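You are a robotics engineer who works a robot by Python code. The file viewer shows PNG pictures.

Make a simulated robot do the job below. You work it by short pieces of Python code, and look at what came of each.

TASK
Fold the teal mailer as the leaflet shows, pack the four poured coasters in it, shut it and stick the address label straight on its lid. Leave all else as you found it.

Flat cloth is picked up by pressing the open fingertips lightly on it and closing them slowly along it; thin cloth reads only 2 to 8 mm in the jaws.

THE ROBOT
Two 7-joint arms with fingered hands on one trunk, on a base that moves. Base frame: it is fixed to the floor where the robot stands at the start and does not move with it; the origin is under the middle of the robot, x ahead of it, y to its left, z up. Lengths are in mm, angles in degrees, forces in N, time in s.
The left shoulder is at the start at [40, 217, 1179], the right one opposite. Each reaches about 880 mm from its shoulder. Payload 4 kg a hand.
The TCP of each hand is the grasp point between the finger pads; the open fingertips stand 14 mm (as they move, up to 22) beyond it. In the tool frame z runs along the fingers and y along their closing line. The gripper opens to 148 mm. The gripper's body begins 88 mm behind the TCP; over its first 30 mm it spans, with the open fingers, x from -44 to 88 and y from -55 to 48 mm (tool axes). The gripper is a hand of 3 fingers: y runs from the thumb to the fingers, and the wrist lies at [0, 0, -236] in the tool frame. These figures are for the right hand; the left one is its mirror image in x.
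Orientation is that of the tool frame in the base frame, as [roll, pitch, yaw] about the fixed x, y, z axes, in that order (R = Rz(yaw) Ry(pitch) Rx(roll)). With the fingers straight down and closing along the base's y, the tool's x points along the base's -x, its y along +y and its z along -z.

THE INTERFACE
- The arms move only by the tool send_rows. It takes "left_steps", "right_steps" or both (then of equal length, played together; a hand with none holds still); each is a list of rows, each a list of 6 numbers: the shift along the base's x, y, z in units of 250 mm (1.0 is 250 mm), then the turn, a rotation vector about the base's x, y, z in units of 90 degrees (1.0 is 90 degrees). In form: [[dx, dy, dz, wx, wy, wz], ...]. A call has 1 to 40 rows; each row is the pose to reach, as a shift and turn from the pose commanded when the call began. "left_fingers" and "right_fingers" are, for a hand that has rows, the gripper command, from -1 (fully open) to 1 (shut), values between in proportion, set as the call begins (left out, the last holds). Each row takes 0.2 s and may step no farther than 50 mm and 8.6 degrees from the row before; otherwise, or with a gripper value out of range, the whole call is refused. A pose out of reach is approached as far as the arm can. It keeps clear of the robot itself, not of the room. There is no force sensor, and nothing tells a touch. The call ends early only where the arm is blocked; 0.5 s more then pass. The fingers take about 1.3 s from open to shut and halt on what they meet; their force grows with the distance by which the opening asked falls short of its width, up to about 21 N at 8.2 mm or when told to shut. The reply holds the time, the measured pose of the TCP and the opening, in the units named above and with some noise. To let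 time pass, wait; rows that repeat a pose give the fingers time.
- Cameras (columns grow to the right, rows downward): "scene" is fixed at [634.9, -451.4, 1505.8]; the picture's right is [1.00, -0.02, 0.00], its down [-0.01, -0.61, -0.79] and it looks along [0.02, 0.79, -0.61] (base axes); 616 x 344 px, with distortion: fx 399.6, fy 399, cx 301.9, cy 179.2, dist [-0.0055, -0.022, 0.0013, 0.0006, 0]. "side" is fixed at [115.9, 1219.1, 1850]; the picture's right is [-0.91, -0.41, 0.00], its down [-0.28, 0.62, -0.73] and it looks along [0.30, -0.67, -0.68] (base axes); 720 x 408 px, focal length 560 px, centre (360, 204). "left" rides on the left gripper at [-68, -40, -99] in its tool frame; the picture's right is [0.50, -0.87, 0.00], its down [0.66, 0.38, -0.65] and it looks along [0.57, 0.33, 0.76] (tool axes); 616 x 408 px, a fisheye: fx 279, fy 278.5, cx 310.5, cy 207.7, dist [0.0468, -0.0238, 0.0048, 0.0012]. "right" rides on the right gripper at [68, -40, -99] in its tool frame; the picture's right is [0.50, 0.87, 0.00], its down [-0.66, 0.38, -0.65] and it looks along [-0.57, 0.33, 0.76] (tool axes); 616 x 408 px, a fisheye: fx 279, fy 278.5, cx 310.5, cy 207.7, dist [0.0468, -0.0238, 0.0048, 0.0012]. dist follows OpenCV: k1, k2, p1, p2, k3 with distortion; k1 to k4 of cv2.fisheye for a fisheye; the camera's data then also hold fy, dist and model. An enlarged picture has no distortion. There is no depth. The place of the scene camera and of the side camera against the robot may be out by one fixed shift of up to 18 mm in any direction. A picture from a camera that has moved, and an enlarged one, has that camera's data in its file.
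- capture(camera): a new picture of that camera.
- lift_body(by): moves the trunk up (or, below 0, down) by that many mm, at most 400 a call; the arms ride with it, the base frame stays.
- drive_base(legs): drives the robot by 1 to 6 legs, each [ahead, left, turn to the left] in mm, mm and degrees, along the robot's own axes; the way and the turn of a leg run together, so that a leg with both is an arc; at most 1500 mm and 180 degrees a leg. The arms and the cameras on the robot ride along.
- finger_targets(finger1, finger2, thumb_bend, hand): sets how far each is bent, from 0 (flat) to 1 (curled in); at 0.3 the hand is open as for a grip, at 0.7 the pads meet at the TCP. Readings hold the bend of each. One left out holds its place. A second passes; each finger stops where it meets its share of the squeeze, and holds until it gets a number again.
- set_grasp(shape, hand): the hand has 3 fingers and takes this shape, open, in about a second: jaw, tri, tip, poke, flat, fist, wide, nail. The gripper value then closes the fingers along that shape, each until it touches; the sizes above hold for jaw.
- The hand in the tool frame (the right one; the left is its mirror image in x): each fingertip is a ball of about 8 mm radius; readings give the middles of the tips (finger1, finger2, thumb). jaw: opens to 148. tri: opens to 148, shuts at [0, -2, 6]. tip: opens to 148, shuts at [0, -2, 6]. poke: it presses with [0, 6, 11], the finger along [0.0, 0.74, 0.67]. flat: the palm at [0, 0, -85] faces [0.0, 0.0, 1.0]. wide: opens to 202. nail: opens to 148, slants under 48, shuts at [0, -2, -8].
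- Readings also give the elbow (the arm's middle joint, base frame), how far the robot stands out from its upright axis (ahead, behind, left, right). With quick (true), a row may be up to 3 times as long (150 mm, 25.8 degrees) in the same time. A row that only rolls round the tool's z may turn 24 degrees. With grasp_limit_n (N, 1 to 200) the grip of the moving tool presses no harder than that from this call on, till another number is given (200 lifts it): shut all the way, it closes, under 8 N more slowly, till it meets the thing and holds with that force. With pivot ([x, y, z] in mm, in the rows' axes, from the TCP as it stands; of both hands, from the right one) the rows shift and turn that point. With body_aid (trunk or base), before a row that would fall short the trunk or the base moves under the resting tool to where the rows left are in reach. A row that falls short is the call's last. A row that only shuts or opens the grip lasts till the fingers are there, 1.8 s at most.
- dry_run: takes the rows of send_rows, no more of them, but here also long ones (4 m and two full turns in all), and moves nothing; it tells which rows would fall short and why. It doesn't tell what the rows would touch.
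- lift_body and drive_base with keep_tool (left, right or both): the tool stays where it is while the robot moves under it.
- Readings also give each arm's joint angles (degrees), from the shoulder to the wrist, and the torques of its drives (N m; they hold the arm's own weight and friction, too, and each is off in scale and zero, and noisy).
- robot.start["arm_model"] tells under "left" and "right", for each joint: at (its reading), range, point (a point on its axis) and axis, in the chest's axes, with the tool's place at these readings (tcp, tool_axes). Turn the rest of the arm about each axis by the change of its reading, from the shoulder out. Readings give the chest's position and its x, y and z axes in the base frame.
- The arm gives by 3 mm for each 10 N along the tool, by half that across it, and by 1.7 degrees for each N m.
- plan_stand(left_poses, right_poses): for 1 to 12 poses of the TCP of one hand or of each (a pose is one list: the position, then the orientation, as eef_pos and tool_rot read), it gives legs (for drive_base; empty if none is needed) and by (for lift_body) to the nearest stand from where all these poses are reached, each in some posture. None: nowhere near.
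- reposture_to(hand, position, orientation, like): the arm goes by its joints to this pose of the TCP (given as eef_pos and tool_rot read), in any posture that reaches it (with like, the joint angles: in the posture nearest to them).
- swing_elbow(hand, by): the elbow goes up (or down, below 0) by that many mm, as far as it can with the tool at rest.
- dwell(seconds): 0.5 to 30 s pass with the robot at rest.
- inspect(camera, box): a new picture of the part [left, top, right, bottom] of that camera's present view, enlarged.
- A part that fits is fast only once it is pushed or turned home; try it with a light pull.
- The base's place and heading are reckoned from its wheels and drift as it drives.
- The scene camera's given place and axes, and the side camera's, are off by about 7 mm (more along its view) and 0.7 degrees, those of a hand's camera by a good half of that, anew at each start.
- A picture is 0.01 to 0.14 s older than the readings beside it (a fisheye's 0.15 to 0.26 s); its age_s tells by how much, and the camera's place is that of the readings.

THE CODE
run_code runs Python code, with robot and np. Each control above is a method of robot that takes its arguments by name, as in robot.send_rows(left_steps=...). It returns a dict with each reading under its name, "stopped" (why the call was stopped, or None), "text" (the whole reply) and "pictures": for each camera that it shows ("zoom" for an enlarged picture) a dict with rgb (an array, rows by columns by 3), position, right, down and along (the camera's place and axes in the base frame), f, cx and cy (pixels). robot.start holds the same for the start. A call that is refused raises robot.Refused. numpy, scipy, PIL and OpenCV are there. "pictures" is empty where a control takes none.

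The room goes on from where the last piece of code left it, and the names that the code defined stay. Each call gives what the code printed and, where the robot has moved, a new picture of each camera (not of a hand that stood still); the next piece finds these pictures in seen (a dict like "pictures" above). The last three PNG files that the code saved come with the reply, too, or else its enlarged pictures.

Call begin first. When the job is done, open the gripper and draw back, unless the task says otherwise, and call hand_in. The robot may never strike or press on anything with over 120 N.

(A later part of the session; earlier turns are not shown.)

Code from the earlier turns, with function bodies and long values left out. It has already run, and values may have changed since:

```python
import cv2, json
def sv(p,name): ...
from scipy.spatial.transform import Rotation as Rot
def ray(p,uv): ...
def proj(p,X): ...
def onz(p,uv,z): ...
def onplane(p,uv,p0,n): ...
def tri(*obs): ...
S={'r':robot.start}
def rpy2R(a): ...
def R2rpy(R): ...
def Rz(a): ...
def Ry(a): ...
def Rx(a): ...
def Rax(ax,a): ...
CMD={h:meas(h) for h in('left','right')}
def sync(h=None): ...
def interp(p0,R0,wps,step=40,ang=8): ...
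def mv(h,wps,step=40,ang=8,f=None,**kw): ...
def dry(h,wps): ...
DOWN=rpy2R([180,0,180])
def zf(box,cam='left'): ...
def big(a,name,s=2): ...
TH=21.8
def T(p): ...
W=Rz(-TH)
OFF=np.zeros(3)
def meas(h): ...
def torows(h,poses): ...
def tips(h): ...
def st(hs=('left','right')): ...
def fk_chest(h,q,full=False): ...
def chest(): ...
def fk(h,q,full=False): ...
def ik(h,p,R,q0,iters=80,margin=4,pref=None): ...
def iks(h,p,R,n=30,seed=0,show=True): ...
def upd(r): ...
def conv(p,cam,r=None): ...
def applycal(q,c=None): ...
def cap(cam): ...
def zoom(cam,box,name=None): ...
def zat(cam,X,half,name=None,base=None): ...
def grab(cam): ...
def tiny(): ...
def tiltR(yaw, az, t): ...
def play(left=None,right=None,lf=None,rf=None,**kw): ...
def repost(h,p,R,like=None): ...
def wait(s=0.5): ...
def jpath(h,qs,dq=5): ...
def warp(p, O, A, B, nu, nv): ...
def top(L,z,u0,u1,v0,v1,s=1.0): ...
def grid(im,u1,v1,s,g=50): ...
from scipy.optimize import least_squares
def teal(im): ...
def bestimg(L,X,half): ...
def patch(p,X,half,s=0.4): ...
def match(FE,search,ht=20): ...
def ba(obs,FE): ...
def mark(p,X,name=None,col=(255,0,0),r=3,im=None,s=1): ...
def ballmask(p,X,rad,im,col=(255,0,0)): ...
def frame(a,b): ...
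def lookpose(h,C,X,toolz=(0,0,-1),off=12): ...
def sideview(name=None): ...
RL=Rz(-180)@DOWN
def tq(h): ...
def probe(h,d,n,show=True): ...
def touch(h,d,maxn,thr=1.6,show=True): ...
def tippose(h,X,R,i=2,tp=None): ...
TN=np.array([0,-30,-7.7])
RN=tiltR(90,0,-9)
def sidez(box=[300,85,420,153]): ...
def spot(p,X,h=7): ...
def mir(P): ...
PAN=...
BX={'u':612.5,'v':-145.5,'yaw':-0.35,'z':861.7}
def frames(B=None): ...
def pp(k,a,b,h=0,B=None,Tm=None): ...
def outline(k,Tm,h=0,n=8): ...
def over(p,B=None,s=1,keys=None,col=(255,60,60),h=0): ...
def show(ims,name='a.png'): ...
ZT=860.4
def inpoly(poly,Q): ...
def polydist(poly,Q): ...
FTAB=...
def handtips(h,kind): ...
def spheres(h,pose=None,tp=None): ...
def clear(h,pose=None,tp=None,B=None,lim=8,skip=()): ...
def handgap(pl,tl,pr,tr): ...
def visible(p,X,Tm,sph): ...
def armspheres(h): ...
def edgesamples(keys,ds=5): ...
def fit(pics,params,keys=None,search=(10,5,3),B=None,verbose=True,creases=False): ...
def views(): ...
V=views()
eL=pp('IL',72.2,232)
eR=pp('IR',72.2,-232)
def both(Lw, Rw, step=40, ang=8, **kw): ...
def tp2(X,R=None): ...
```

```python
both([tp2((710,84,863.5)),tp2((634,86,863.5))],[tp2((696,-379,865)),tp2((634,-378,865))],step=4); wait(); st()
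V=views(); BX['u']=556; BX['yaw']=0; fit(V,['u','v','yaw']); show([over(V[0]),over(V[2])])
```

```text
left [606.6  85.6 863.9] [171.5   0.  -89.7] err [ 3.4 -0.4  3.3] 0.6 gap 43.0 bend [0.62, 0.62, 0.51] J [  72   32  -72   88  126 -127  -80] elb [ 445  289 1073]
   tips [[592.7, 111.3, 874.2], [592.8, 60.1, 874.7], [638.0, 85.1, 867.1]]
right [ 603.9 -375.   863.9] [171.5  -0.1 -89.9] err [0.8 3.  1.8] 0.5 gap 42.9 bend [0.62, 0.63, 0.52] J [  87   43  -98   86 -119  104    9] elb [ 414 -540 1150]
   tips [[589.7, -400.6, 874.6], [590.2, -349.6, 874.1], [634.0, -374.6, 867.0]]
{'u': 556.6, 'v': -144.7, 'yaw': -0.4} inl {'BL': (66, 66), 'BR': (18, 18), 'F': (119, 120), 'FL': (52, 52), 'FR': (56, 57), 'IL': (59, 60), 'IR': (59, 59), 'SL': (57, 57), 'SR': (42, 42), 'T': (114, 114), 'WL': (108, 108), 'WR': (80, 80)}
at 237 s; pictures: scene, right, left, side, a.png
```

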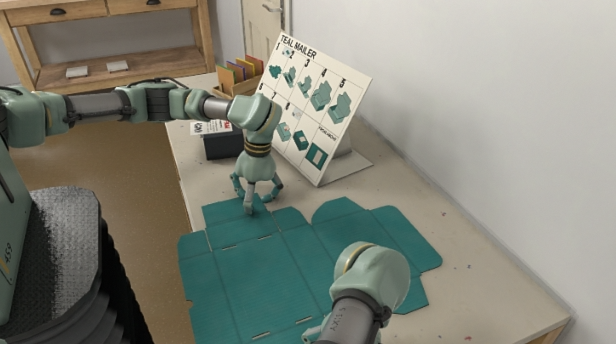

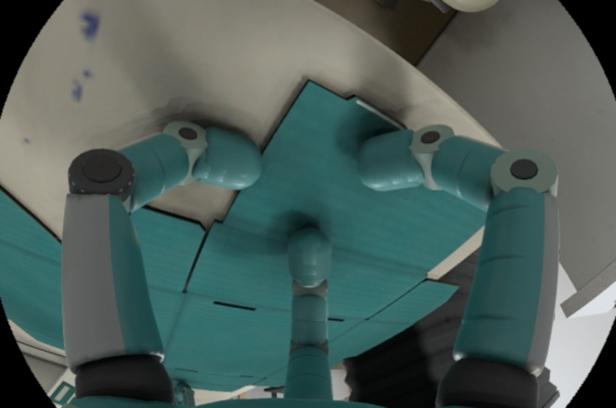

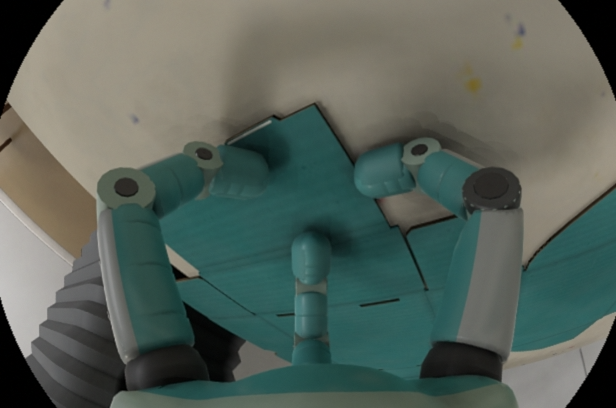

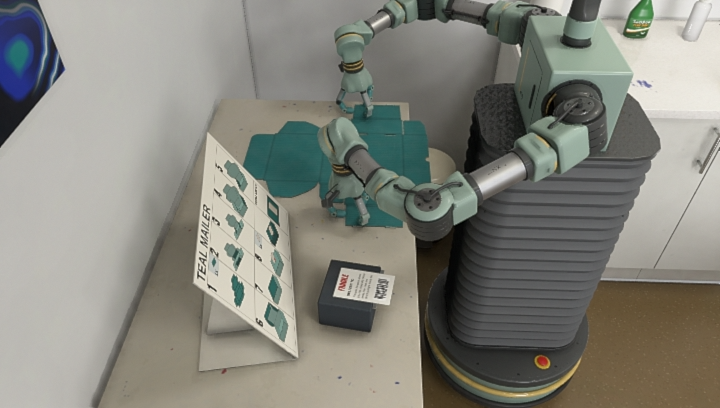

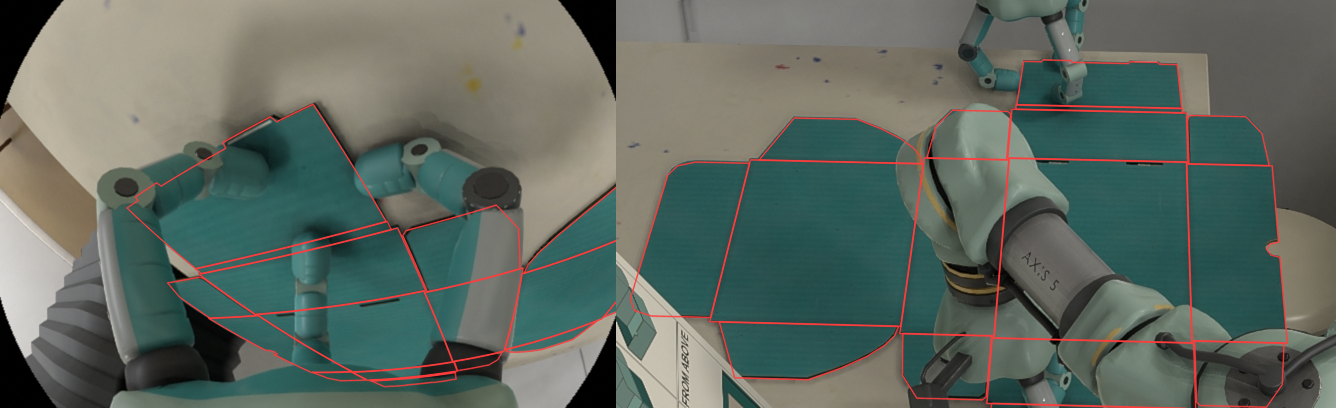

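```python
both([tp2((645,86,872)),tp2((620,86,970))],[tp2((645,-378,872)),tp2((600,-378,990))],step=25)
upd(robot.set_grasp(shape='jaw',hand='left')); upd(robot.set_grasp(shape='poke',hand='right'))
TPOKE={h:handtips(h,[(19,-32),(19,-32),(0,6)]) for h in('left','right')}
TSHUT={h:handtips(h,5) for h in('left','right')}
def pokeR(az,t): return tiltR(az-90,az,t)   # thumb tip points toward azimuth az; hand tilted by t
def pk(X,R): return (np.array(X,float)-R@np.array([0,0,6.]),R)
RH=tiltR(-190,-80,20)
Lhold=pk(pp('base',28,45,10),RH)
print(clear('left',Lhold,TSHUT['left']))
def arc(k,a,b,ths,off=10.5,B=None):
    out=[]
    for t in ths:
        Bb=dict(B or BX); Bb[k]=t; out.append((pp(k,a,b,-off,Bb),Bb))
    return out
RP=pokeR(45,25)
for X,Bb in arc('F',-134,-35,range(0,125,15)):
    P=pk(X,RP); print(Bb['F'],X,clear('right',P,TPOKE['right'],Bb),clear('left',Lhold,TSHUT['left'],Bb,skip=['base']),handgap(Lhold,TSHUT['left'],P,TPOKE['right']))
o=iks('right',*pk(arc('F',-134,-35,[0])[0][0],RP),n=20); o=iks('right',*pk(arc('F',-134,-35,[110])[0][0],RP),n=20)
```

```text
{'base': ('tD!', -2), 'table': ('tD!', 1)}
0 [ 422.3 -178.7  851.2] {'F': ('tM', -11)} {'table': ('tD!', 1)} (121, '1P', '2P')
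15 [ 421.6 -178.7  866.5] {'F': ('tM', -8)} {'table': ('tD!', 1)} (121, '1P', '2M')
30 [ 424.8 -178.7  881.5] {'F': ('tM', -3)} {'table': ('tD!', 1)} (118, '1P', '2M')
45 [ 431.8 -178.8  895.1] {'F': ('tD!', 0)} {'table': ('tD!', 1)} (114, '1P', '2M')
60 [ 442.1 -178.9  906.4] {'F': ('tD!', 0)} {'table': ('tD!', 1)} (109, '1P', '2M')
75 [ 454.9 -178.9  914.7] {'F': ('tD!', 0)} {'table': ('tD!', 1)} (103, '1P', '2M')
90 [ 469.5 -179.1  919.4] {'F': ('tD!', 0)} {'table': ('tD!', 1)} (93, '1P', 'tD!')
105 [ 484.8 -179.2  920.2] {'F': ('tD!', 0)} {'table': ('tD!', 1)} (83, '1P', '1M')
120 [ 499.8 -179.3  916.9] {'F': ('tD!', 0)} {'table': ('tD!', 1)} (71, '1P', '1M')
   [ 78  41 -82 138  94 -97  81] margin 6 elb [ 416 -529 1109]
   [ 109   36 -121  138 -136   62 -130] margin 6 elb [ 426 -506 1254]
at 241 s; pictures: scene, right, left, side
```

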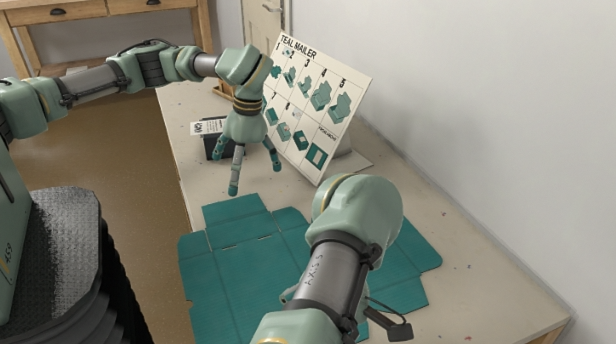

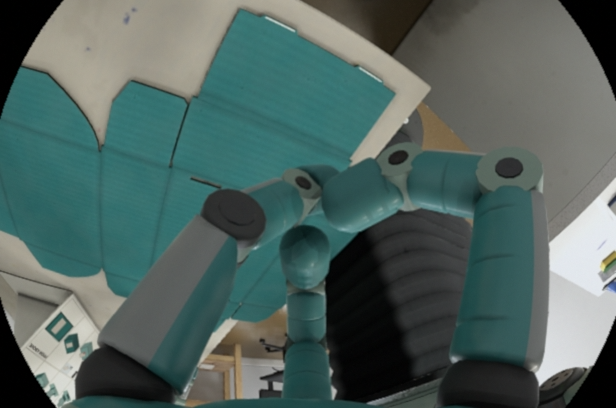

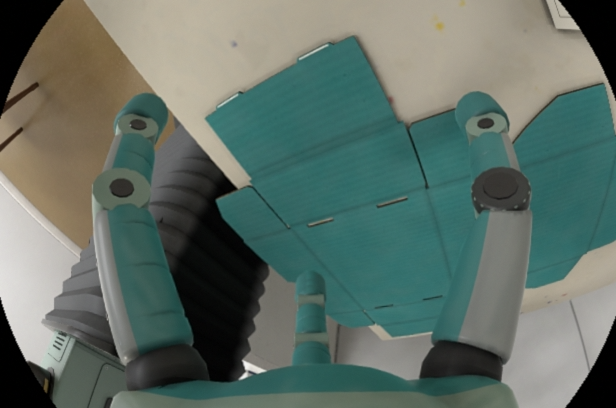

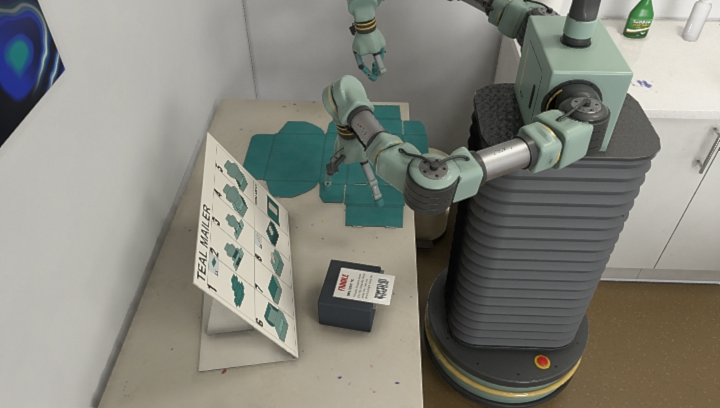

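```python
X0=arc('F',-137,-20,[0],off=17)[0][0]
for az,t in[(45,25),(30,15),(60,20),(20,10)]:
    print(az,t,clear('right',pk(X0,pokeR(az,t)),TPOKE['right']),'|',dry('right',[pk([450,-250,980],pokeR(90,10)),pk([400,-200,930],pokeR(az,t)),pk(X0,pokeR(az,t))]).split('\n')[0])
ps=cap('side')
for n,uv,z in[('top plate FL',(478,148),1060),('top plate FR',(478,85),1060)]: print(n,onz(ps,uv,z),onz(ps,uv,1000))
print(S['r']['chest position'],S['r']['trunk travel left (down, up)'],S['r']['right_fingertips'])
```

```text
45 25 {'F': ('tM', -5), 'table': ('2M', 5)} | right hand would fall short: row 2, 3 (row 2: joint 4 at its end (1 is at the shoulder); short by 47.0 mm and 26.0 degrees; the last pose is in reach with the trunk moved by 50.0 mm; with body_aid the robot looks for a place from which the rows are in reach)
30 15 {'F': ('tM', -8)} | right hand would fall short: row 2, 3 (row 2: joint 4, 7 at its end (1 is at the shoulder); short by 41.0 mm and 28.0 degrees; another posture of the arm reaches the last pose; with body_aid the robot looks for a place from which the rows are in reach)
60 20 {'F': ('tM', -11), 'table': ('2M', 5)} | right hand would fall short: row 2, 3 (row 2: joint 4 at its end (1 is at the shoulder); short by 33.0 mm and 12.0 degrees; another posture of the arm reaches the last pose; with body_aid the robot looks for a place from which the rows are in reach)
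20 10 {'F': ('tM', -9)} | right hand would fall short: row 2, 3 (row 2: joint 4, 7 at its end (1 is at the shoulder); short by 32.0 mm and 25.0 degrees; another posture of the arm reaches the last pose; with body_aid the robot looks for a place from which the rows are in reach)
top plate FL [ 325.7   61.4 1060. ] [ 307.2  -18.3 1000. ]
top plate FR [ 291.8 -212.7 1060. ] [ 270.8 -313.5 1000. ]
[122.2, -49.6, 1167.8] [-342.0, 164.0] [[14.6, 8.9, -29.1], [-15.0, 9.8, -31.1], [0.5, 1.9, 5.0]]
at 241 s; pictures: scene, side
```

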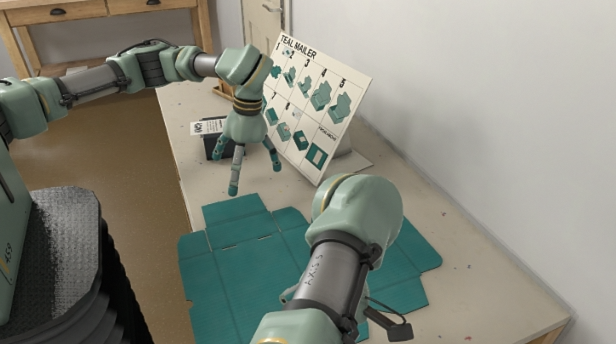

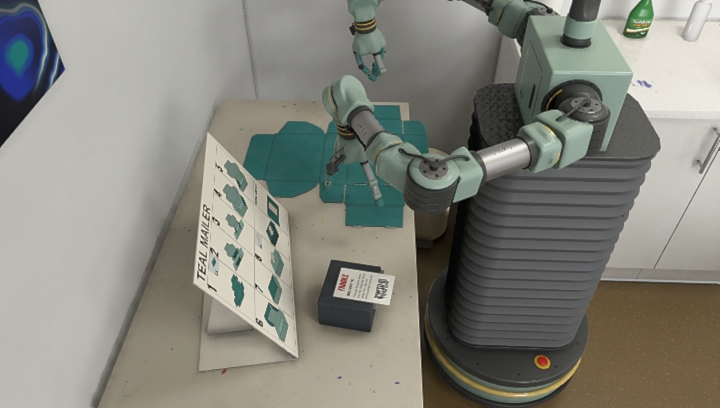

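```python
W0=Rz(-TH)
def conv(p,cam,r=None):
    q={k:v for k,v in p.items()}; q['cam']=cam; hand=cam in('left','right'); Wc=W if hand else W0
    q['pos0']=Wc@np.array(p['position'],float); q['ax0']=Wc@np.array([p['right'],p['down'],p['along']],float).T
    if hand:
        r=r if (r is not None and cam+'_tool_rot' in r) else S['r']
        q['Rt']=W@rpy2R(r[cam+'_tool_rot']); q['pos0']=q['pos0']+OFF
    else: q['Rt']=np.eye(3)
    return applycal(q)
def handviews(h):
    return [zoom(h,b) for b in ([160,10,460,290],)]+[cap(h)]
def rereg(keys=None):
    global W,OFF
    Bb=dict(BX); fit(handviews('left')+handviews('right'),['u','v','yaw'],B=Bb,keys=keys)
    dR=Rz(BX['yaw']-Bb['yaw']); c0=np.array([BX['u'],BX['v'],0]); c1=np.array([Bb['u'],Bb['v'],0]); print('shift',c0-c1,round(BX['yaw']-Bb['yaw'],2))
    W=dR@W; OFF=dR@(OFF-c1)+c0
    for h in CMD: CMD[h]=(dR@(CMD[h][0]-c1)+c0,dR@CMD[h][1])
wait(1); V=views(); fit(V,['u','v','yaw'])
upd(robot.drive_base(legs=[[-70,0,0]])); sync()
upd(robot.set_grasp(shape='jaw',hand='right'))
both([((560,40,1020),Rz(-210)@DOWN)],[((540,-340,1060),Rz(30)@DOWN)]); wait(1); rereg(); st(); print(chest()[0])
q=iks('right',*CMD['right'],n=16)
```

```text
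{'u': 556.2, 'v': -144.5, 'yaw': -0.4} inl {'BL': (82, 82), 'BR': (36, 36), 'F': (69, 69), 'FL': (104, 105), 'FR': (52, 54), 'IL': (102, 108), 'IR': (78, 85), 'SL': (78, 78), 'SR': (30, 34), 'T': (61, 61), 'WL': (101, 103), 'WR': (106, 112)}
{'u': 556.3, 'v': -145.5, 'yaw': -0.5} inl {'BL': (113, 120), 'BR': (113, 122), 'F': (75, 75), 'FL': (105, 110), 'FR': (69, 71), 'IL': (187, 193), 'IR': (144, 144), 'SL': (98, 100), 'SR': (70, 70), 'T': (184, 184), 'WL': (75, 75), 'WR': (104, 105)}
shift [-0.1  1.   0. ] 0.01
left [ 557.9   39.8 1018.8] [-179.9    0.   -30.2] err [-2.  -1.3 -1.2] 0.2 gap 147.9 bend [0.3, 0.3, 0.3] J [ 101   28  -92   89  138 -115  -20] elb [ 396  268 1236]
   tips [[476.5, 39.1, 1012.5], [598.6, -30.8, 1012.4], [599.1, 110.4, 1013.1]]
right [ 539.4 -338.1 1059.8] [-179.9    0.1 -149.8] err [-0.5  0.9 -0.2] 0.2 gap 146.8 bend [0.3, 0.3, 0.31] J [ 104   42  -88   92 -123  125   67] elb [ 336 -530 1241]
   tips [[456.6, -338.5, 1053.6], [580.2, -267.1, 1053.6], [580.3, -408.3, 1053.3]]
[  25.8  -89.3 1167.8]
   [-57 143  59  91 -94  98  74] margin 4 elb [ 322 -511 1323]
at 248 s; pictures: scene, right, left, side, 378_zoom.png, 383_zoom.png, 385_zoom.png
```

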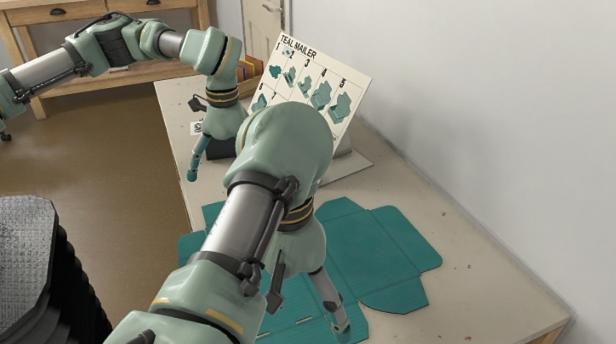

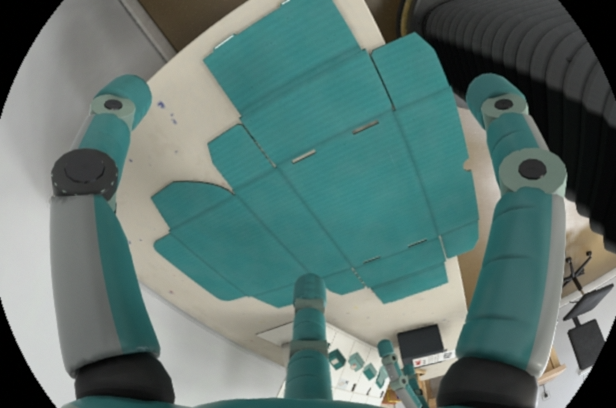

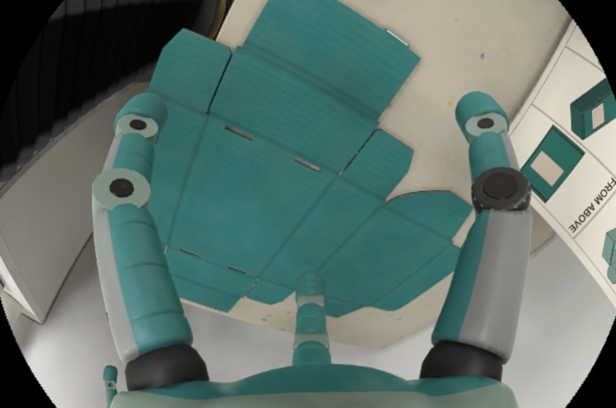

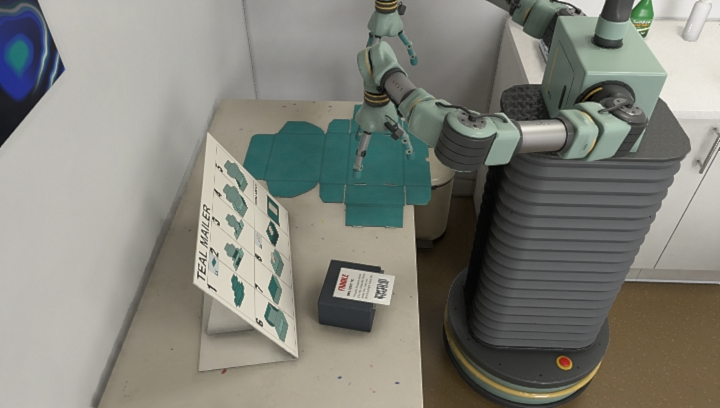

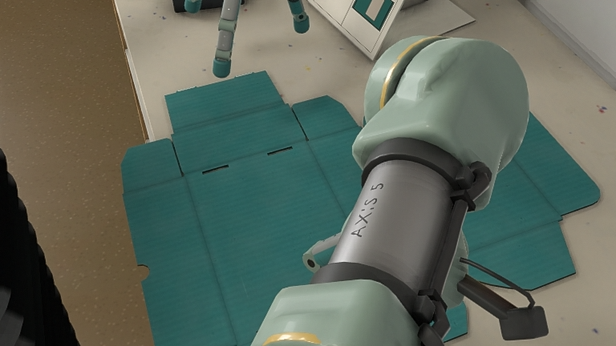

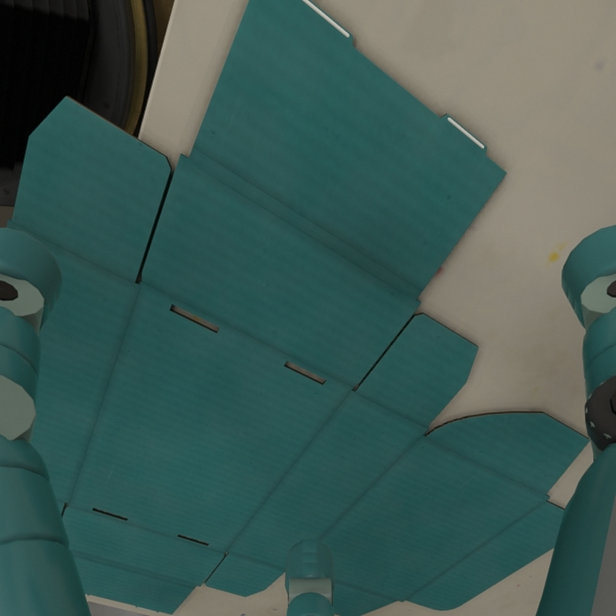

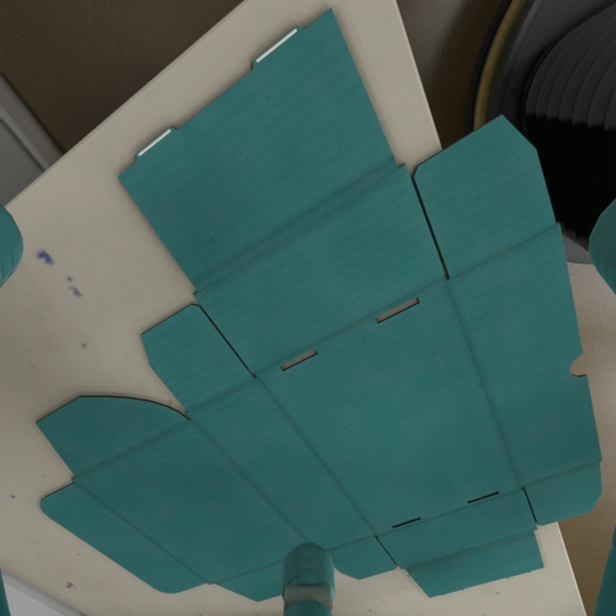

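```python
mv('left',((480,200,1050),Rz(-210)@DOWN))
qa=[100,50,-80,80,-123,25,40]
Pa,Ra=fk('right',qa); print(Pa,Ra[:,2])
qb,ep,er=ik('right',Pa,Ra,[100,50,-80,80,70,-25,-120]); print(qb,ep,er)
for t in np.linspace(0,1,6):
    q=np.array(S['r']['right_joint angles'])*(1-t)+np.array(qa)*t; print(fk('right',q)[0])
```

```text
[ 771.5 -384.8 1305.3] [ 0.9  0.3 -0. ]
[ 101.    50.1  -81.8   80.    69.2  -24.1 -126.5] 0.00023955663755450288 7.33124336646064e-05
[ 535.8 -339.2 1060.9]
[ 612.1 -343.9 1076.1]
[ 679.7 -349.5 1112.9]
[ 731.9 -358.  1167.7]
[ 763.4 -370.  1234.3]
[ 771.5 -384.8 1305.3]
at 250 s; pictures: scene, left, side
```

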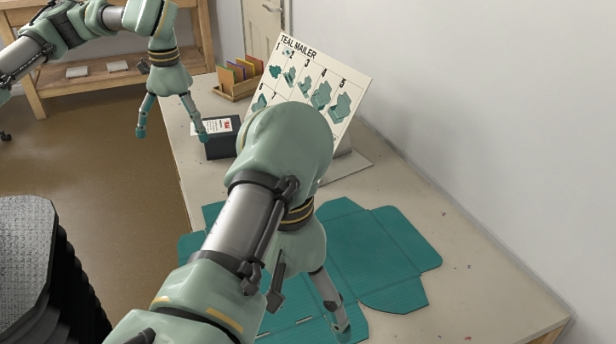

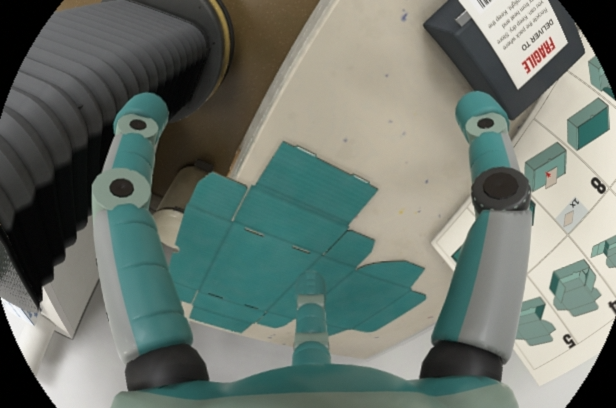

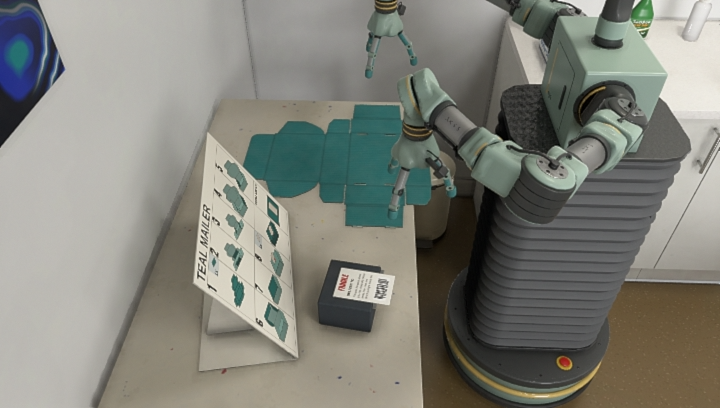

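```python
qa=[100,45,-80,85,-123,25,90]; Pa,Ra=fk('right',qa)
play(right=jpath('right',[qa])); st('right')
qb,ep,er=ik('right',Pa,Ra,[100,45,-80,85,70,-25,-80]); print(qb)
try: repost('right',*CMD['right'],like=qb)
except Exception as e: print(e)
st('right')
if S['r']['right_joint angles'][5]<0:
    qc,ep,er=ik('right',np.array([500,-340,1060.]),Rz(0)@DOWN,[104,42,-88,100,140,-115,10]); print(qc)
    play(right=jpath('right',[qc])); st('right')
```

```text
right [ 753.4 -282.  1304.3] [-92.7  65.8 -63.2] err [-0.6  1.1  0.1] 0.3 gap 146.8 bend [0.3, 0.3, 0.31] J [  82   39  -48   86 -131   46   69] elb [ 353 -524 1148]
   tips [[753.2, -272.6, 1221.8], [727.3, -220.7, 1352.1], [796.0, -343.2, 1337.5]]
[ 99.4  45.2 -79.2  85.3  69.6 -25.4 -77.5]
right [ 754.3 -282.8 1306.3] [-92.5  65.7 -63. ] err [0.3 0.3 2.1] 0.2 gap 146.8 bend [0.3, 0.3, 0.31] J [ 114   45 -103   86   55  -14  -56] elb [ 308 -549 1276]
   tips [[754.3, -273.5, 1223.8], [728.1, -221.4, 1354.0], [796.8, -343.9, 1339.6]]
[ 106.9   45.4  -91.3  101.   145.6 -121.7    7.7]
right [ 500.1 -339.9 1061.9] [179.8   0.  179.8] err [0.1 0.1 1.9] 0.3 gap 146.8 bend [0.3, 0.3, 0.31] J [ 128   41 -123  102  145  -95  -12] elb [ 293 -534 1338]
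   tips [[428.5, -298.3, 1056.0], [571.2, -299.3, 1055.7], [499.8, -421.2, 1055.0]]
at 264 s; pictures: scene, right, side
```

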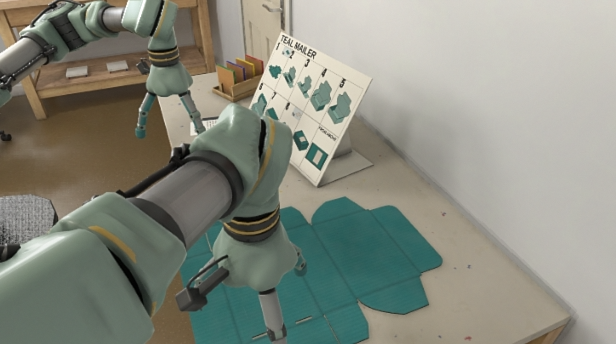

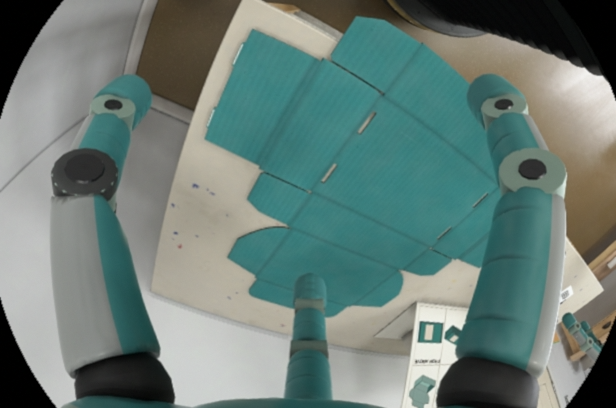

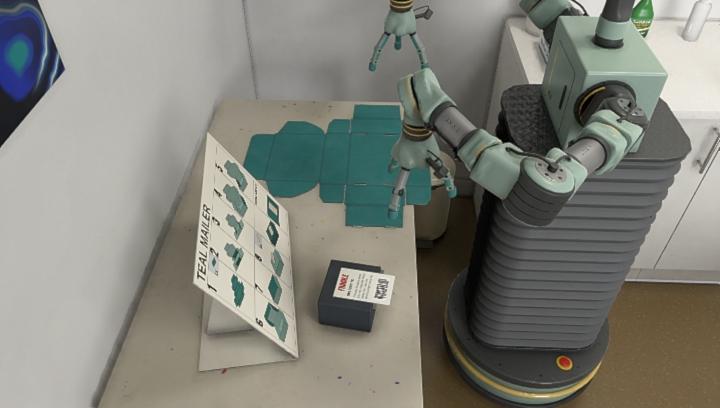

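```python
upd(robot.swing_elbow(hand='right',by=-150))
upd(robot.set_grasp(shape='poke',hand='right'))
RH=tiltR(-190,-80,20)
mv('left',[pk(pp('base',30,45,100),RH),pk(pp('base',30,45,18),RH)],f=1,step=30); wait(1)
touch('left',(0,0,-2),10,thr=3.5); st('left')
RP=pokeR(30,30)
path=[pp('F',-185,-50,60),pp('F',-185,-50,-22),pp('F',-137,-35,-22)]
for X in path: print(X,clear('right',pk(X,RP),TPOKE['right']))
for X,Bb in arc('F',-135,-35,range(0,125,15)):
    P=pk(X,RP); print(Bb['F'],X,clear('right',P,TPOKE['right'],Bb),clear('left',B=Bb,skip=['base']),handgap(None,None,P,TPOKE['right']))
print(dry('right',[pk(X,RP) for X in path]+[pk(X,RP) for X,_ in arc('F',-135,-35,[30,60,90,120])]))
```

```text
[586.2 -97.7 883.3] meas [584.4 -97.8 882.3] F 0 tips z [877.6 877.3 875.4]
[586.2 -97.7 881.3] meas [584.6 -98.6 881. ] F -0.1 tips z [876.3 877.  874.2]
[586.2 -97.7 879.3] meas [583.5 -98.3 879.4] F 1.0 tips z [874.7 875.4 872.6]
[586.2 -97.7 877.3] meas [583.6 -98.4 879.3] F 3.2 tips z [874.6 875.2 872.5]
[586.2 -97.7 875.3] meas [583.7 -98.2 879. ] F 5.7 tips z [874.3 875.  872.2]
[586.2 -97.7 873.3] meas [584.4 -98.7 878.2] F 9.0 tips z [873.5 873.1 872.2]
left [584.4 -98.7 878.2] [161.2  -6.9  -9. ] err [-1.8 -1.1  4.9] 0.2 gap 0.3 bend [0.71, 0.7, 0.71] J [ 80  19 -86  82 110 -84 -14] elb [ 413  220 1111]
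   tips [[580.0, -103.3, 873.5], [589.5, -104.8, 873.1], [586.0, -96.1, 872.2]]
[ 370.8 -193.   921.7] {}
[ 370.8 -193.   839.7] {}
[ 418.9 -178.4  839.7] {'F': ('2M', -2)}
0 [ 420.9 -178.4  851.2] {'F': ('tM', -8)} {'table': ('tD!', 3)} (132, '1P', '1M')
15 [ 420.2 -178.4  866.8] {'F': ('tM', -4)} {'table': ('tD!', 3)} (130, '1P', '1M')
30 [ 423.5 -178.4  882. ] {'F': ('tD!', 0)} {'table': ('tD!', 3)} (125, '1P', '1M')
45 [ 430.7 -178.5  895.8] {'F': ('tD!', 0)} {'table': ('tD!', 3)} (119, '1P', '1M')
60 [ 441.2 -178.6  907.3] {'F': ('tD!', 0)} {'table': ('tD!', 3)} (111, '1P', '1M')
75 [ 454.3 -178.7  915.7] {'F': ('tD!', 0)} {'table': ('tD!', 3)} (101, '1P', '1M')
90 [ 469.1 -178.8  920.4] {'F': ('tD!', 0)} {'table': ('tD!', 3)} (89, '1P', '1M')
105 [ 484.7 -178.9  921.1] {'F': ('tD!', 0)} {'table': ('tD!', 3)} (76, '1P', '1M')
120 [ 499.9 -179.   917.8] {'F': ('tD!', 0)} {'table': ('tD!', 3)} (65, '1P', '1M')
right hand would fall short: row 1, 2, 3 (row 1: joint 4 at its end (1 is at the shoulder); short by 58.0 mm and 16.0 degrees; another posture of the arm reaches the last pose; with body_aid the robot looks for a place from which the rows are in reach)
right fingertips at the last pose, as now bent (base frame): [[512.0, 20.0, 955.0], [537.0, 0.0, 955.0], [531.0, 18.0, 918.0]]
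at 277 s; pictures: scene, right, left, side
```

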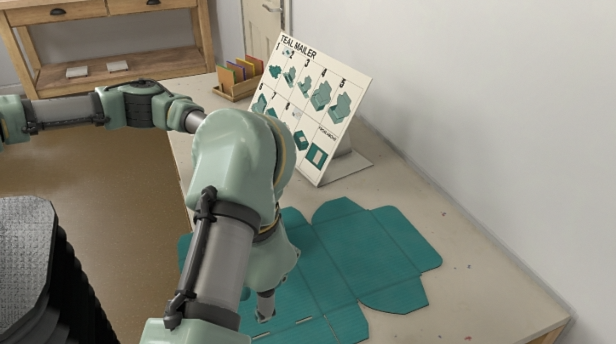

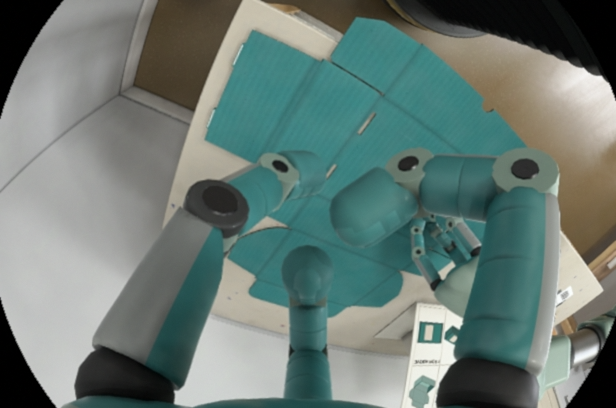

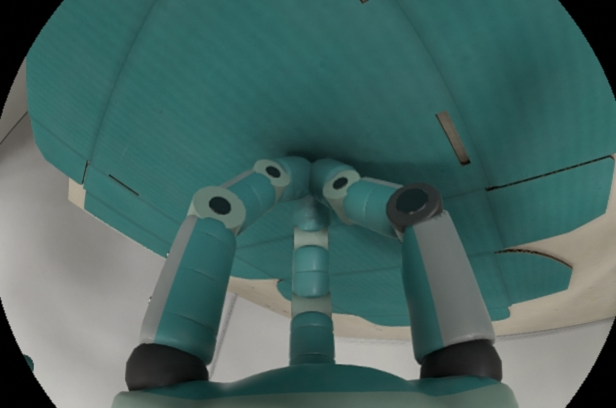

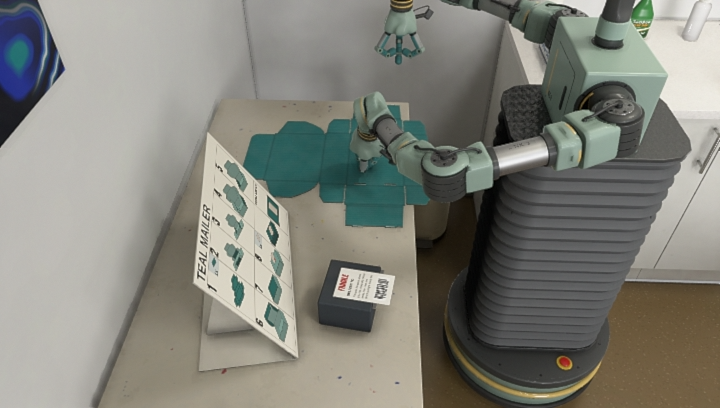

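```python
def chk(h,wps,tp=None,B=None,lim=3,skip=()):
    worst={}
    for P in interp(*CMD[h],wps,6,4):
        for k,v in clear(h,P,tp,B,lim,skip).items():
            if k not in worst or v[1]<worst[k][1]: worst[k]=(v[0],v[1],P[0].round().tolist())
    return worst
wps=[pk(pp('F',-165,-35,80),pokeR(30,5)),pk(pp('F',-170,-35,15),pokeR(25,15)),pk(pp('F',-168,-35,-14),pokeR(25,25)),pk(pp('F',-141,-35,-17),pokeR(25,30))]
print(chk('right',wps,TPOKE['right'])); d=dry('right',wps); print(d)
if d.startswith('every'):
    mv('right',wps,step=15); st('right'); show([zat('side',pp('F',-140,0),70),zat('left',pp('F',-140,-35),90)])
```

```text
{'F': ('tM', 1, [412.0, -180.0, 850.0])}
every row is in reach
right fingertips at the last pose, as now bent (base frame): [[433.0, -10.0, 882.0], [456.0, -32.0, 882.0], [452.0, -12.0, 845.0]]
right [ 411.1 -179.9  849.2] [150.3   0.1 115.2] err [-1.1 -0.3 -0.7] 0.4 gap 0.3 bend [0.78, 0.78, 0.89] J [  64   37  -88  142   73 -110  110] elb [ 337 -508 1035]
   tips [[396.5, -168.5, 881.4], [411.2, -198.2, 880.7], [414.4, -178.9, 844.3]]
at 282 s; pictures: scene, right, side, a.png
```

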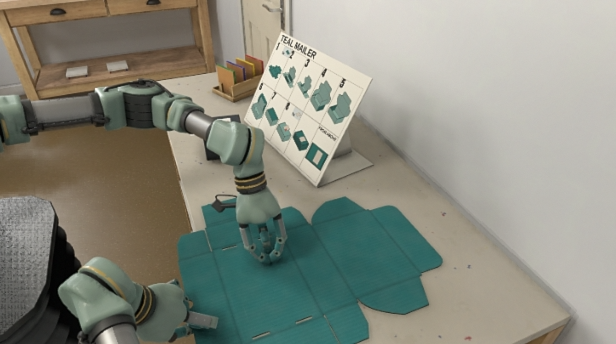

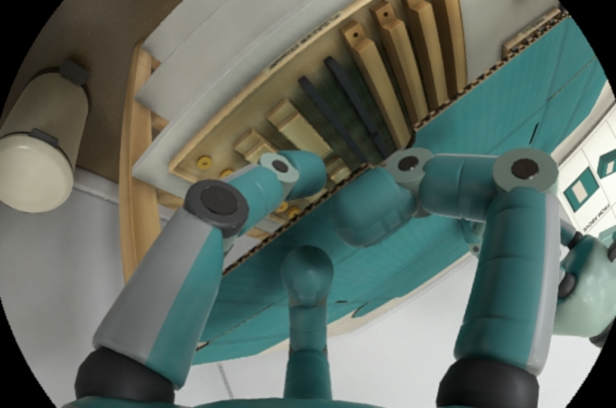

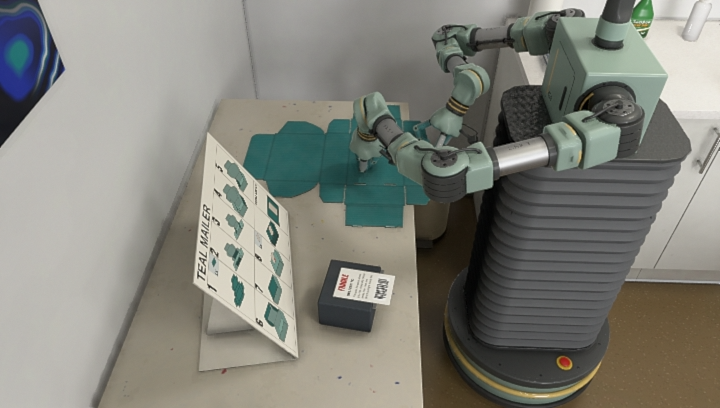

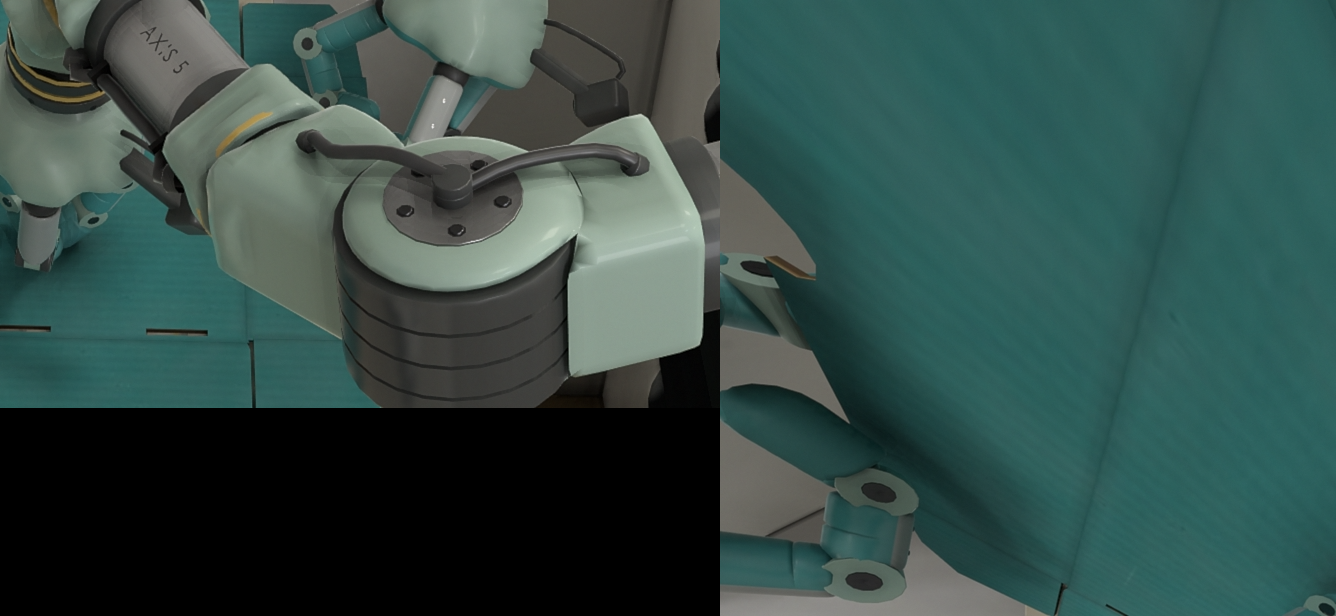

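```python
wps=[pk(X,pokeR(25,30-Bb['F']*0.12)) for X,Bb in arc('F',-138,-35,range(5,91,5))]
mv('right',wps,step=8); wait(); st('right')
BX['F']=90; V=views(); fit(V,['u','v','yaw','F','FL','FR'],search=(12,6,3)); i1=over(V[3])
X=tips('right')[2]
mv('right',pk(X+[-55,0,5],CMD['right'][1]),step=8); wait(1); st('right')
V=views(); show([i1,V[3]]); 
```

```text
right [ 466.3 -180.4  927.7] [161.   -0.1 115.2] err [-1.  -0.8 -1.4] 0.3 gap 0.3 bend [0.78, 0.78, 0.91] J [  82   34  -82  127  103 -108  100] elb [ 374 -494 1124]
   tips [[457.3, -166.5, 960.9], [471.8, -196.3, 960.1], [469.0, -179.4, 922.0]]
{'u': 558.8, 'v': -145.5, 'yaw': 0.3, 'F': 84.7, 'FL': 0.2, 'FR': 0.1} inl {'BL': (99, 100), 'BR': (70, 70), 'F': (58, 58), 'FL': (24, 24), 'FR': (25, 25), 'IL': (24, 24), 'IR': (42, 43), 'SL': (43, 45), 'SR': (15, 16), 'T': (141, 141), 'WL': (111, 116), 'WR': (122, 124)}
right [ 413.1 -178.8  932.2] [160.9   0.1 115.1] err [ 0.9  1.4 -0.5] 0.2 gap 0.3 bend [0.78, 0.78, 0.9] J [  83   34  -86  138  104 -110  113] elb [ 373 -489 1137]
   tips [[404.0, -164.8, 965.4], [418.5, -194.5, 964.6], [415.4, -176.7, 927.0]]
at 290 s; pictures: scene, right, side, a.png
```

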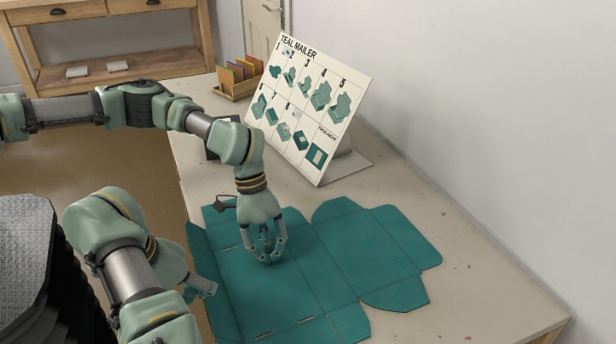

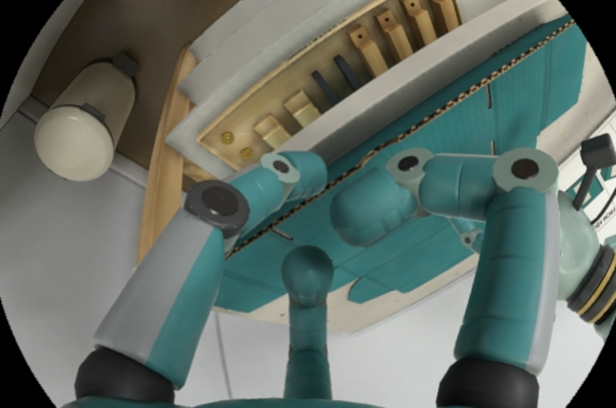

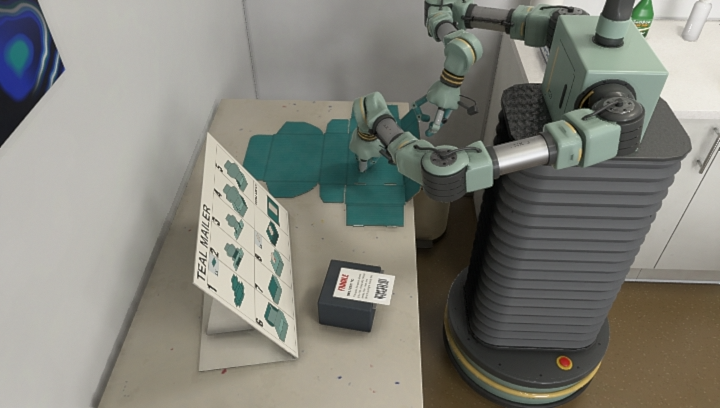

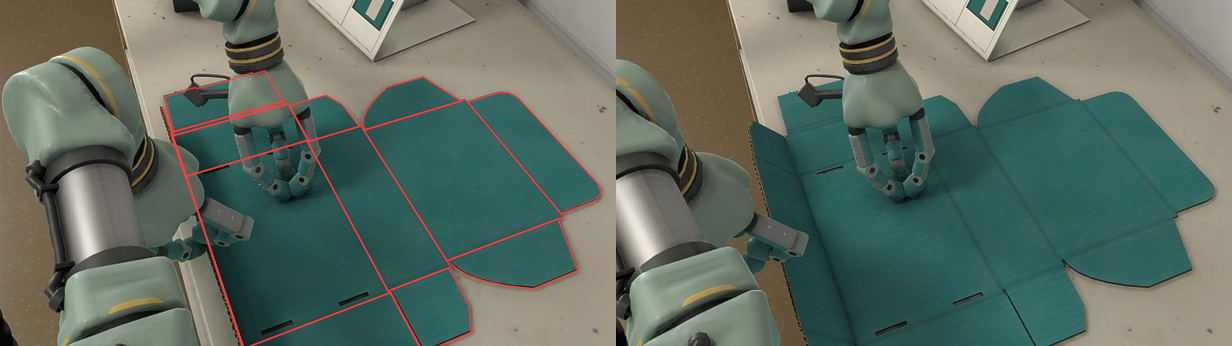

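```python
BX['F']=55; fit(V,['u','v','yaw','F'],search=(14,8,4,3))
wait(10); V=views(); fit(V,['u','v','yaw','F']); show([over(V[1]),over(V[3])]); print(tq('left'))
```

```text
{'u': 558.8, 'v': -146.4, 'yaw': 0.5, 'F': 51.6} inl {'BL': (86, 86), 'BR': (68, 69), 'F': (50, 50), 'FL': (62, 73), 'FR': (24, 34), 'IL': (48, 57), 'IR': (53, 53), 'SL': (65, 65), 'SR': (23, 24), 'T': (145, 145), 'WL': (112, 116), 'WR': (133, 138)}
{'u': 558.8, 'v': -146.4, 'yaw': 0.5, 'F': 51.6} inl {'BL': (86, 86), 'BR': (67, 68), 'F': (49, 50), 'FL': (62, 72), 'FR': (25, 32), 'IL': (46, 57), 'IR': (53, 53), 'SL': (65, 65), 'SR': (20, 22), 'T': (146, 146), 'WL': (109, 115), 'WR': (134, 138)}
[13.3  0.   2.3  2.2  0.2 -0.5  0. ]
at 300 s; pictures: scene, side, a.png
```

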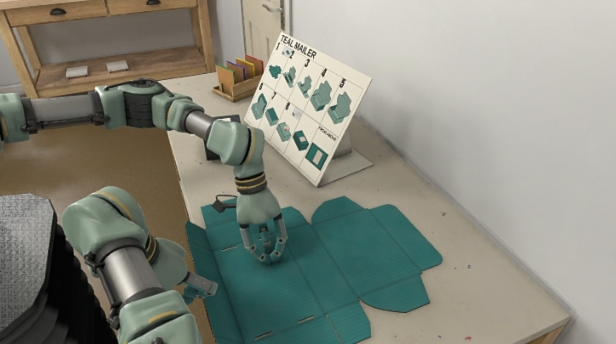

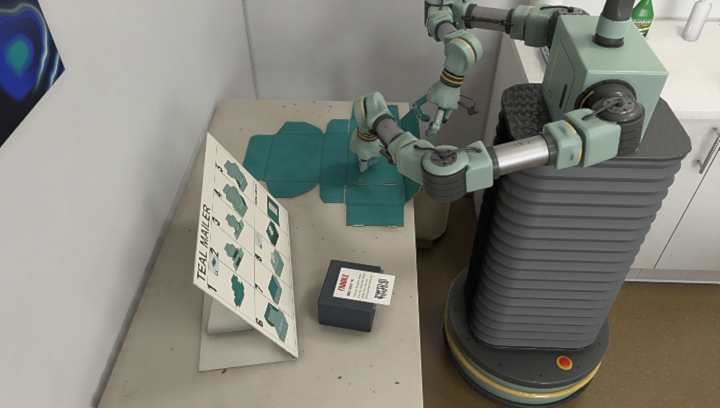

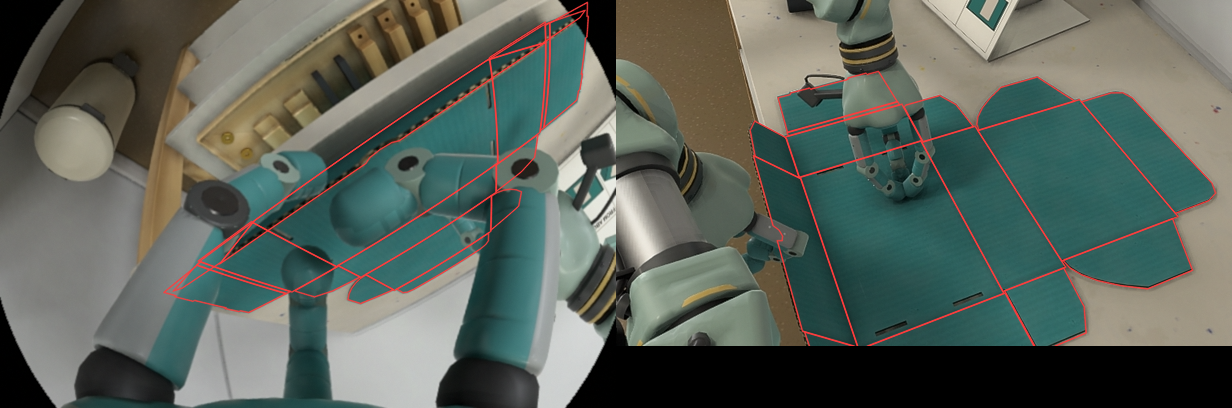

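```python
probe('left',(0,0,-2),1)
A=arc('F',-136,-35,range(50,126,5))
for X,Bb in A[::5]: print(Bb['F'],clear('right',pk(X,pokeR(25,19)),B=Bb),clear('left',B=Bb,skip=['base']),handgap(None,None,pk(X,pokeR(25,19)),None))
mv('right',[pk(X,pokeR(25,19)) for X,Bb in A],step=8); wait(); st('right'); print(tq('right'))
BX['F']=123; V=views(); fit(V,['u','v','yaw','F'],search=(12,6,3)); i1=over(V[3])
mv('right',[pk(X,pokeR(25,19)) for X,Bb in arc('F',-140,-35,range(120,55,-10))],step=8); wait(1); print(tq('right'))
BX['F']=88; V=views(); fit(V,['u','v','yaw','F'],search=(16,10,5,3)); show([i1,over(V[3])])
```

```text
[586.2 -97.7 871.3] err [-0.5 -0.3  7.3] tips z [873.6 873.6 872.6] tq [12.  -0.3  1.8  2.2] 0.3
50 {'F': ('tD!', 0)} {'table': ('tD!', 3)} (108, '1P', '1M')
75 {'F': ('tD!', 0)} {'table': ('tD!', 3)} (91, 'palm', '1P')
100 {'F': ('tD!', 0)} {'table': ('tD!', 3)} (69, 'palm', '1P')
125 {'F': ('tD!', 0)} {'table': ('tD!', 3)} (48, 'palm', '1P')
right [ 504.6 -183.6  924.4] [161.1  -0.1 115.3] err [-2.1 -0.9  2.1] 0.3 gap 0.3 bend [0.78, 0.78, 0.91] J [  80   33  -80  119  102 -106   92] elb [ 371 -486 1116]
   tips [[495.6, -169.6, 957.6], [510.2, -199.4, 956.8], [507.9, -182.0, 918.8]]
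[17.8  0.3  5.3 -2.2 -1.2 -0.4 -0. ]
{'u': 559.8, 'v': -146.5, 'yaw': 0.9, 'F': 121.7} inl {'BL': (95, 95), 'BR': (81, 81), 'F': (86, 86), 'FL': (24, 24), 'FR': (38, 38), 'IL': (12, 15), 'IR': (33, 36), 'SL': (48, 48), 'SR': (48, 48), 'T': (139, 140), 'WL': (112, 116), 'WR': (113, 114)}
[15.9  0.4  4.4 -0.6 -0.4 -0.2  0. ]
{'u': 559.6, 'v': -146.4, 'yaw': 1.0, 'F': 83.8} inl {'BL': (91, 91), 'BR': (73, 73), 'F': (77, 77), 'FL': (76, 77), 'FR': (32, 32), 'IL': (36, 38), 'IR': (51, 51), 'SL': (67, 68), 'SR': (13, 13), 'T': (140, 140), 'WL': (116, 117), 'WR': (131, 136)}
at 309 s; pictures: scene, right, side, a.png
```

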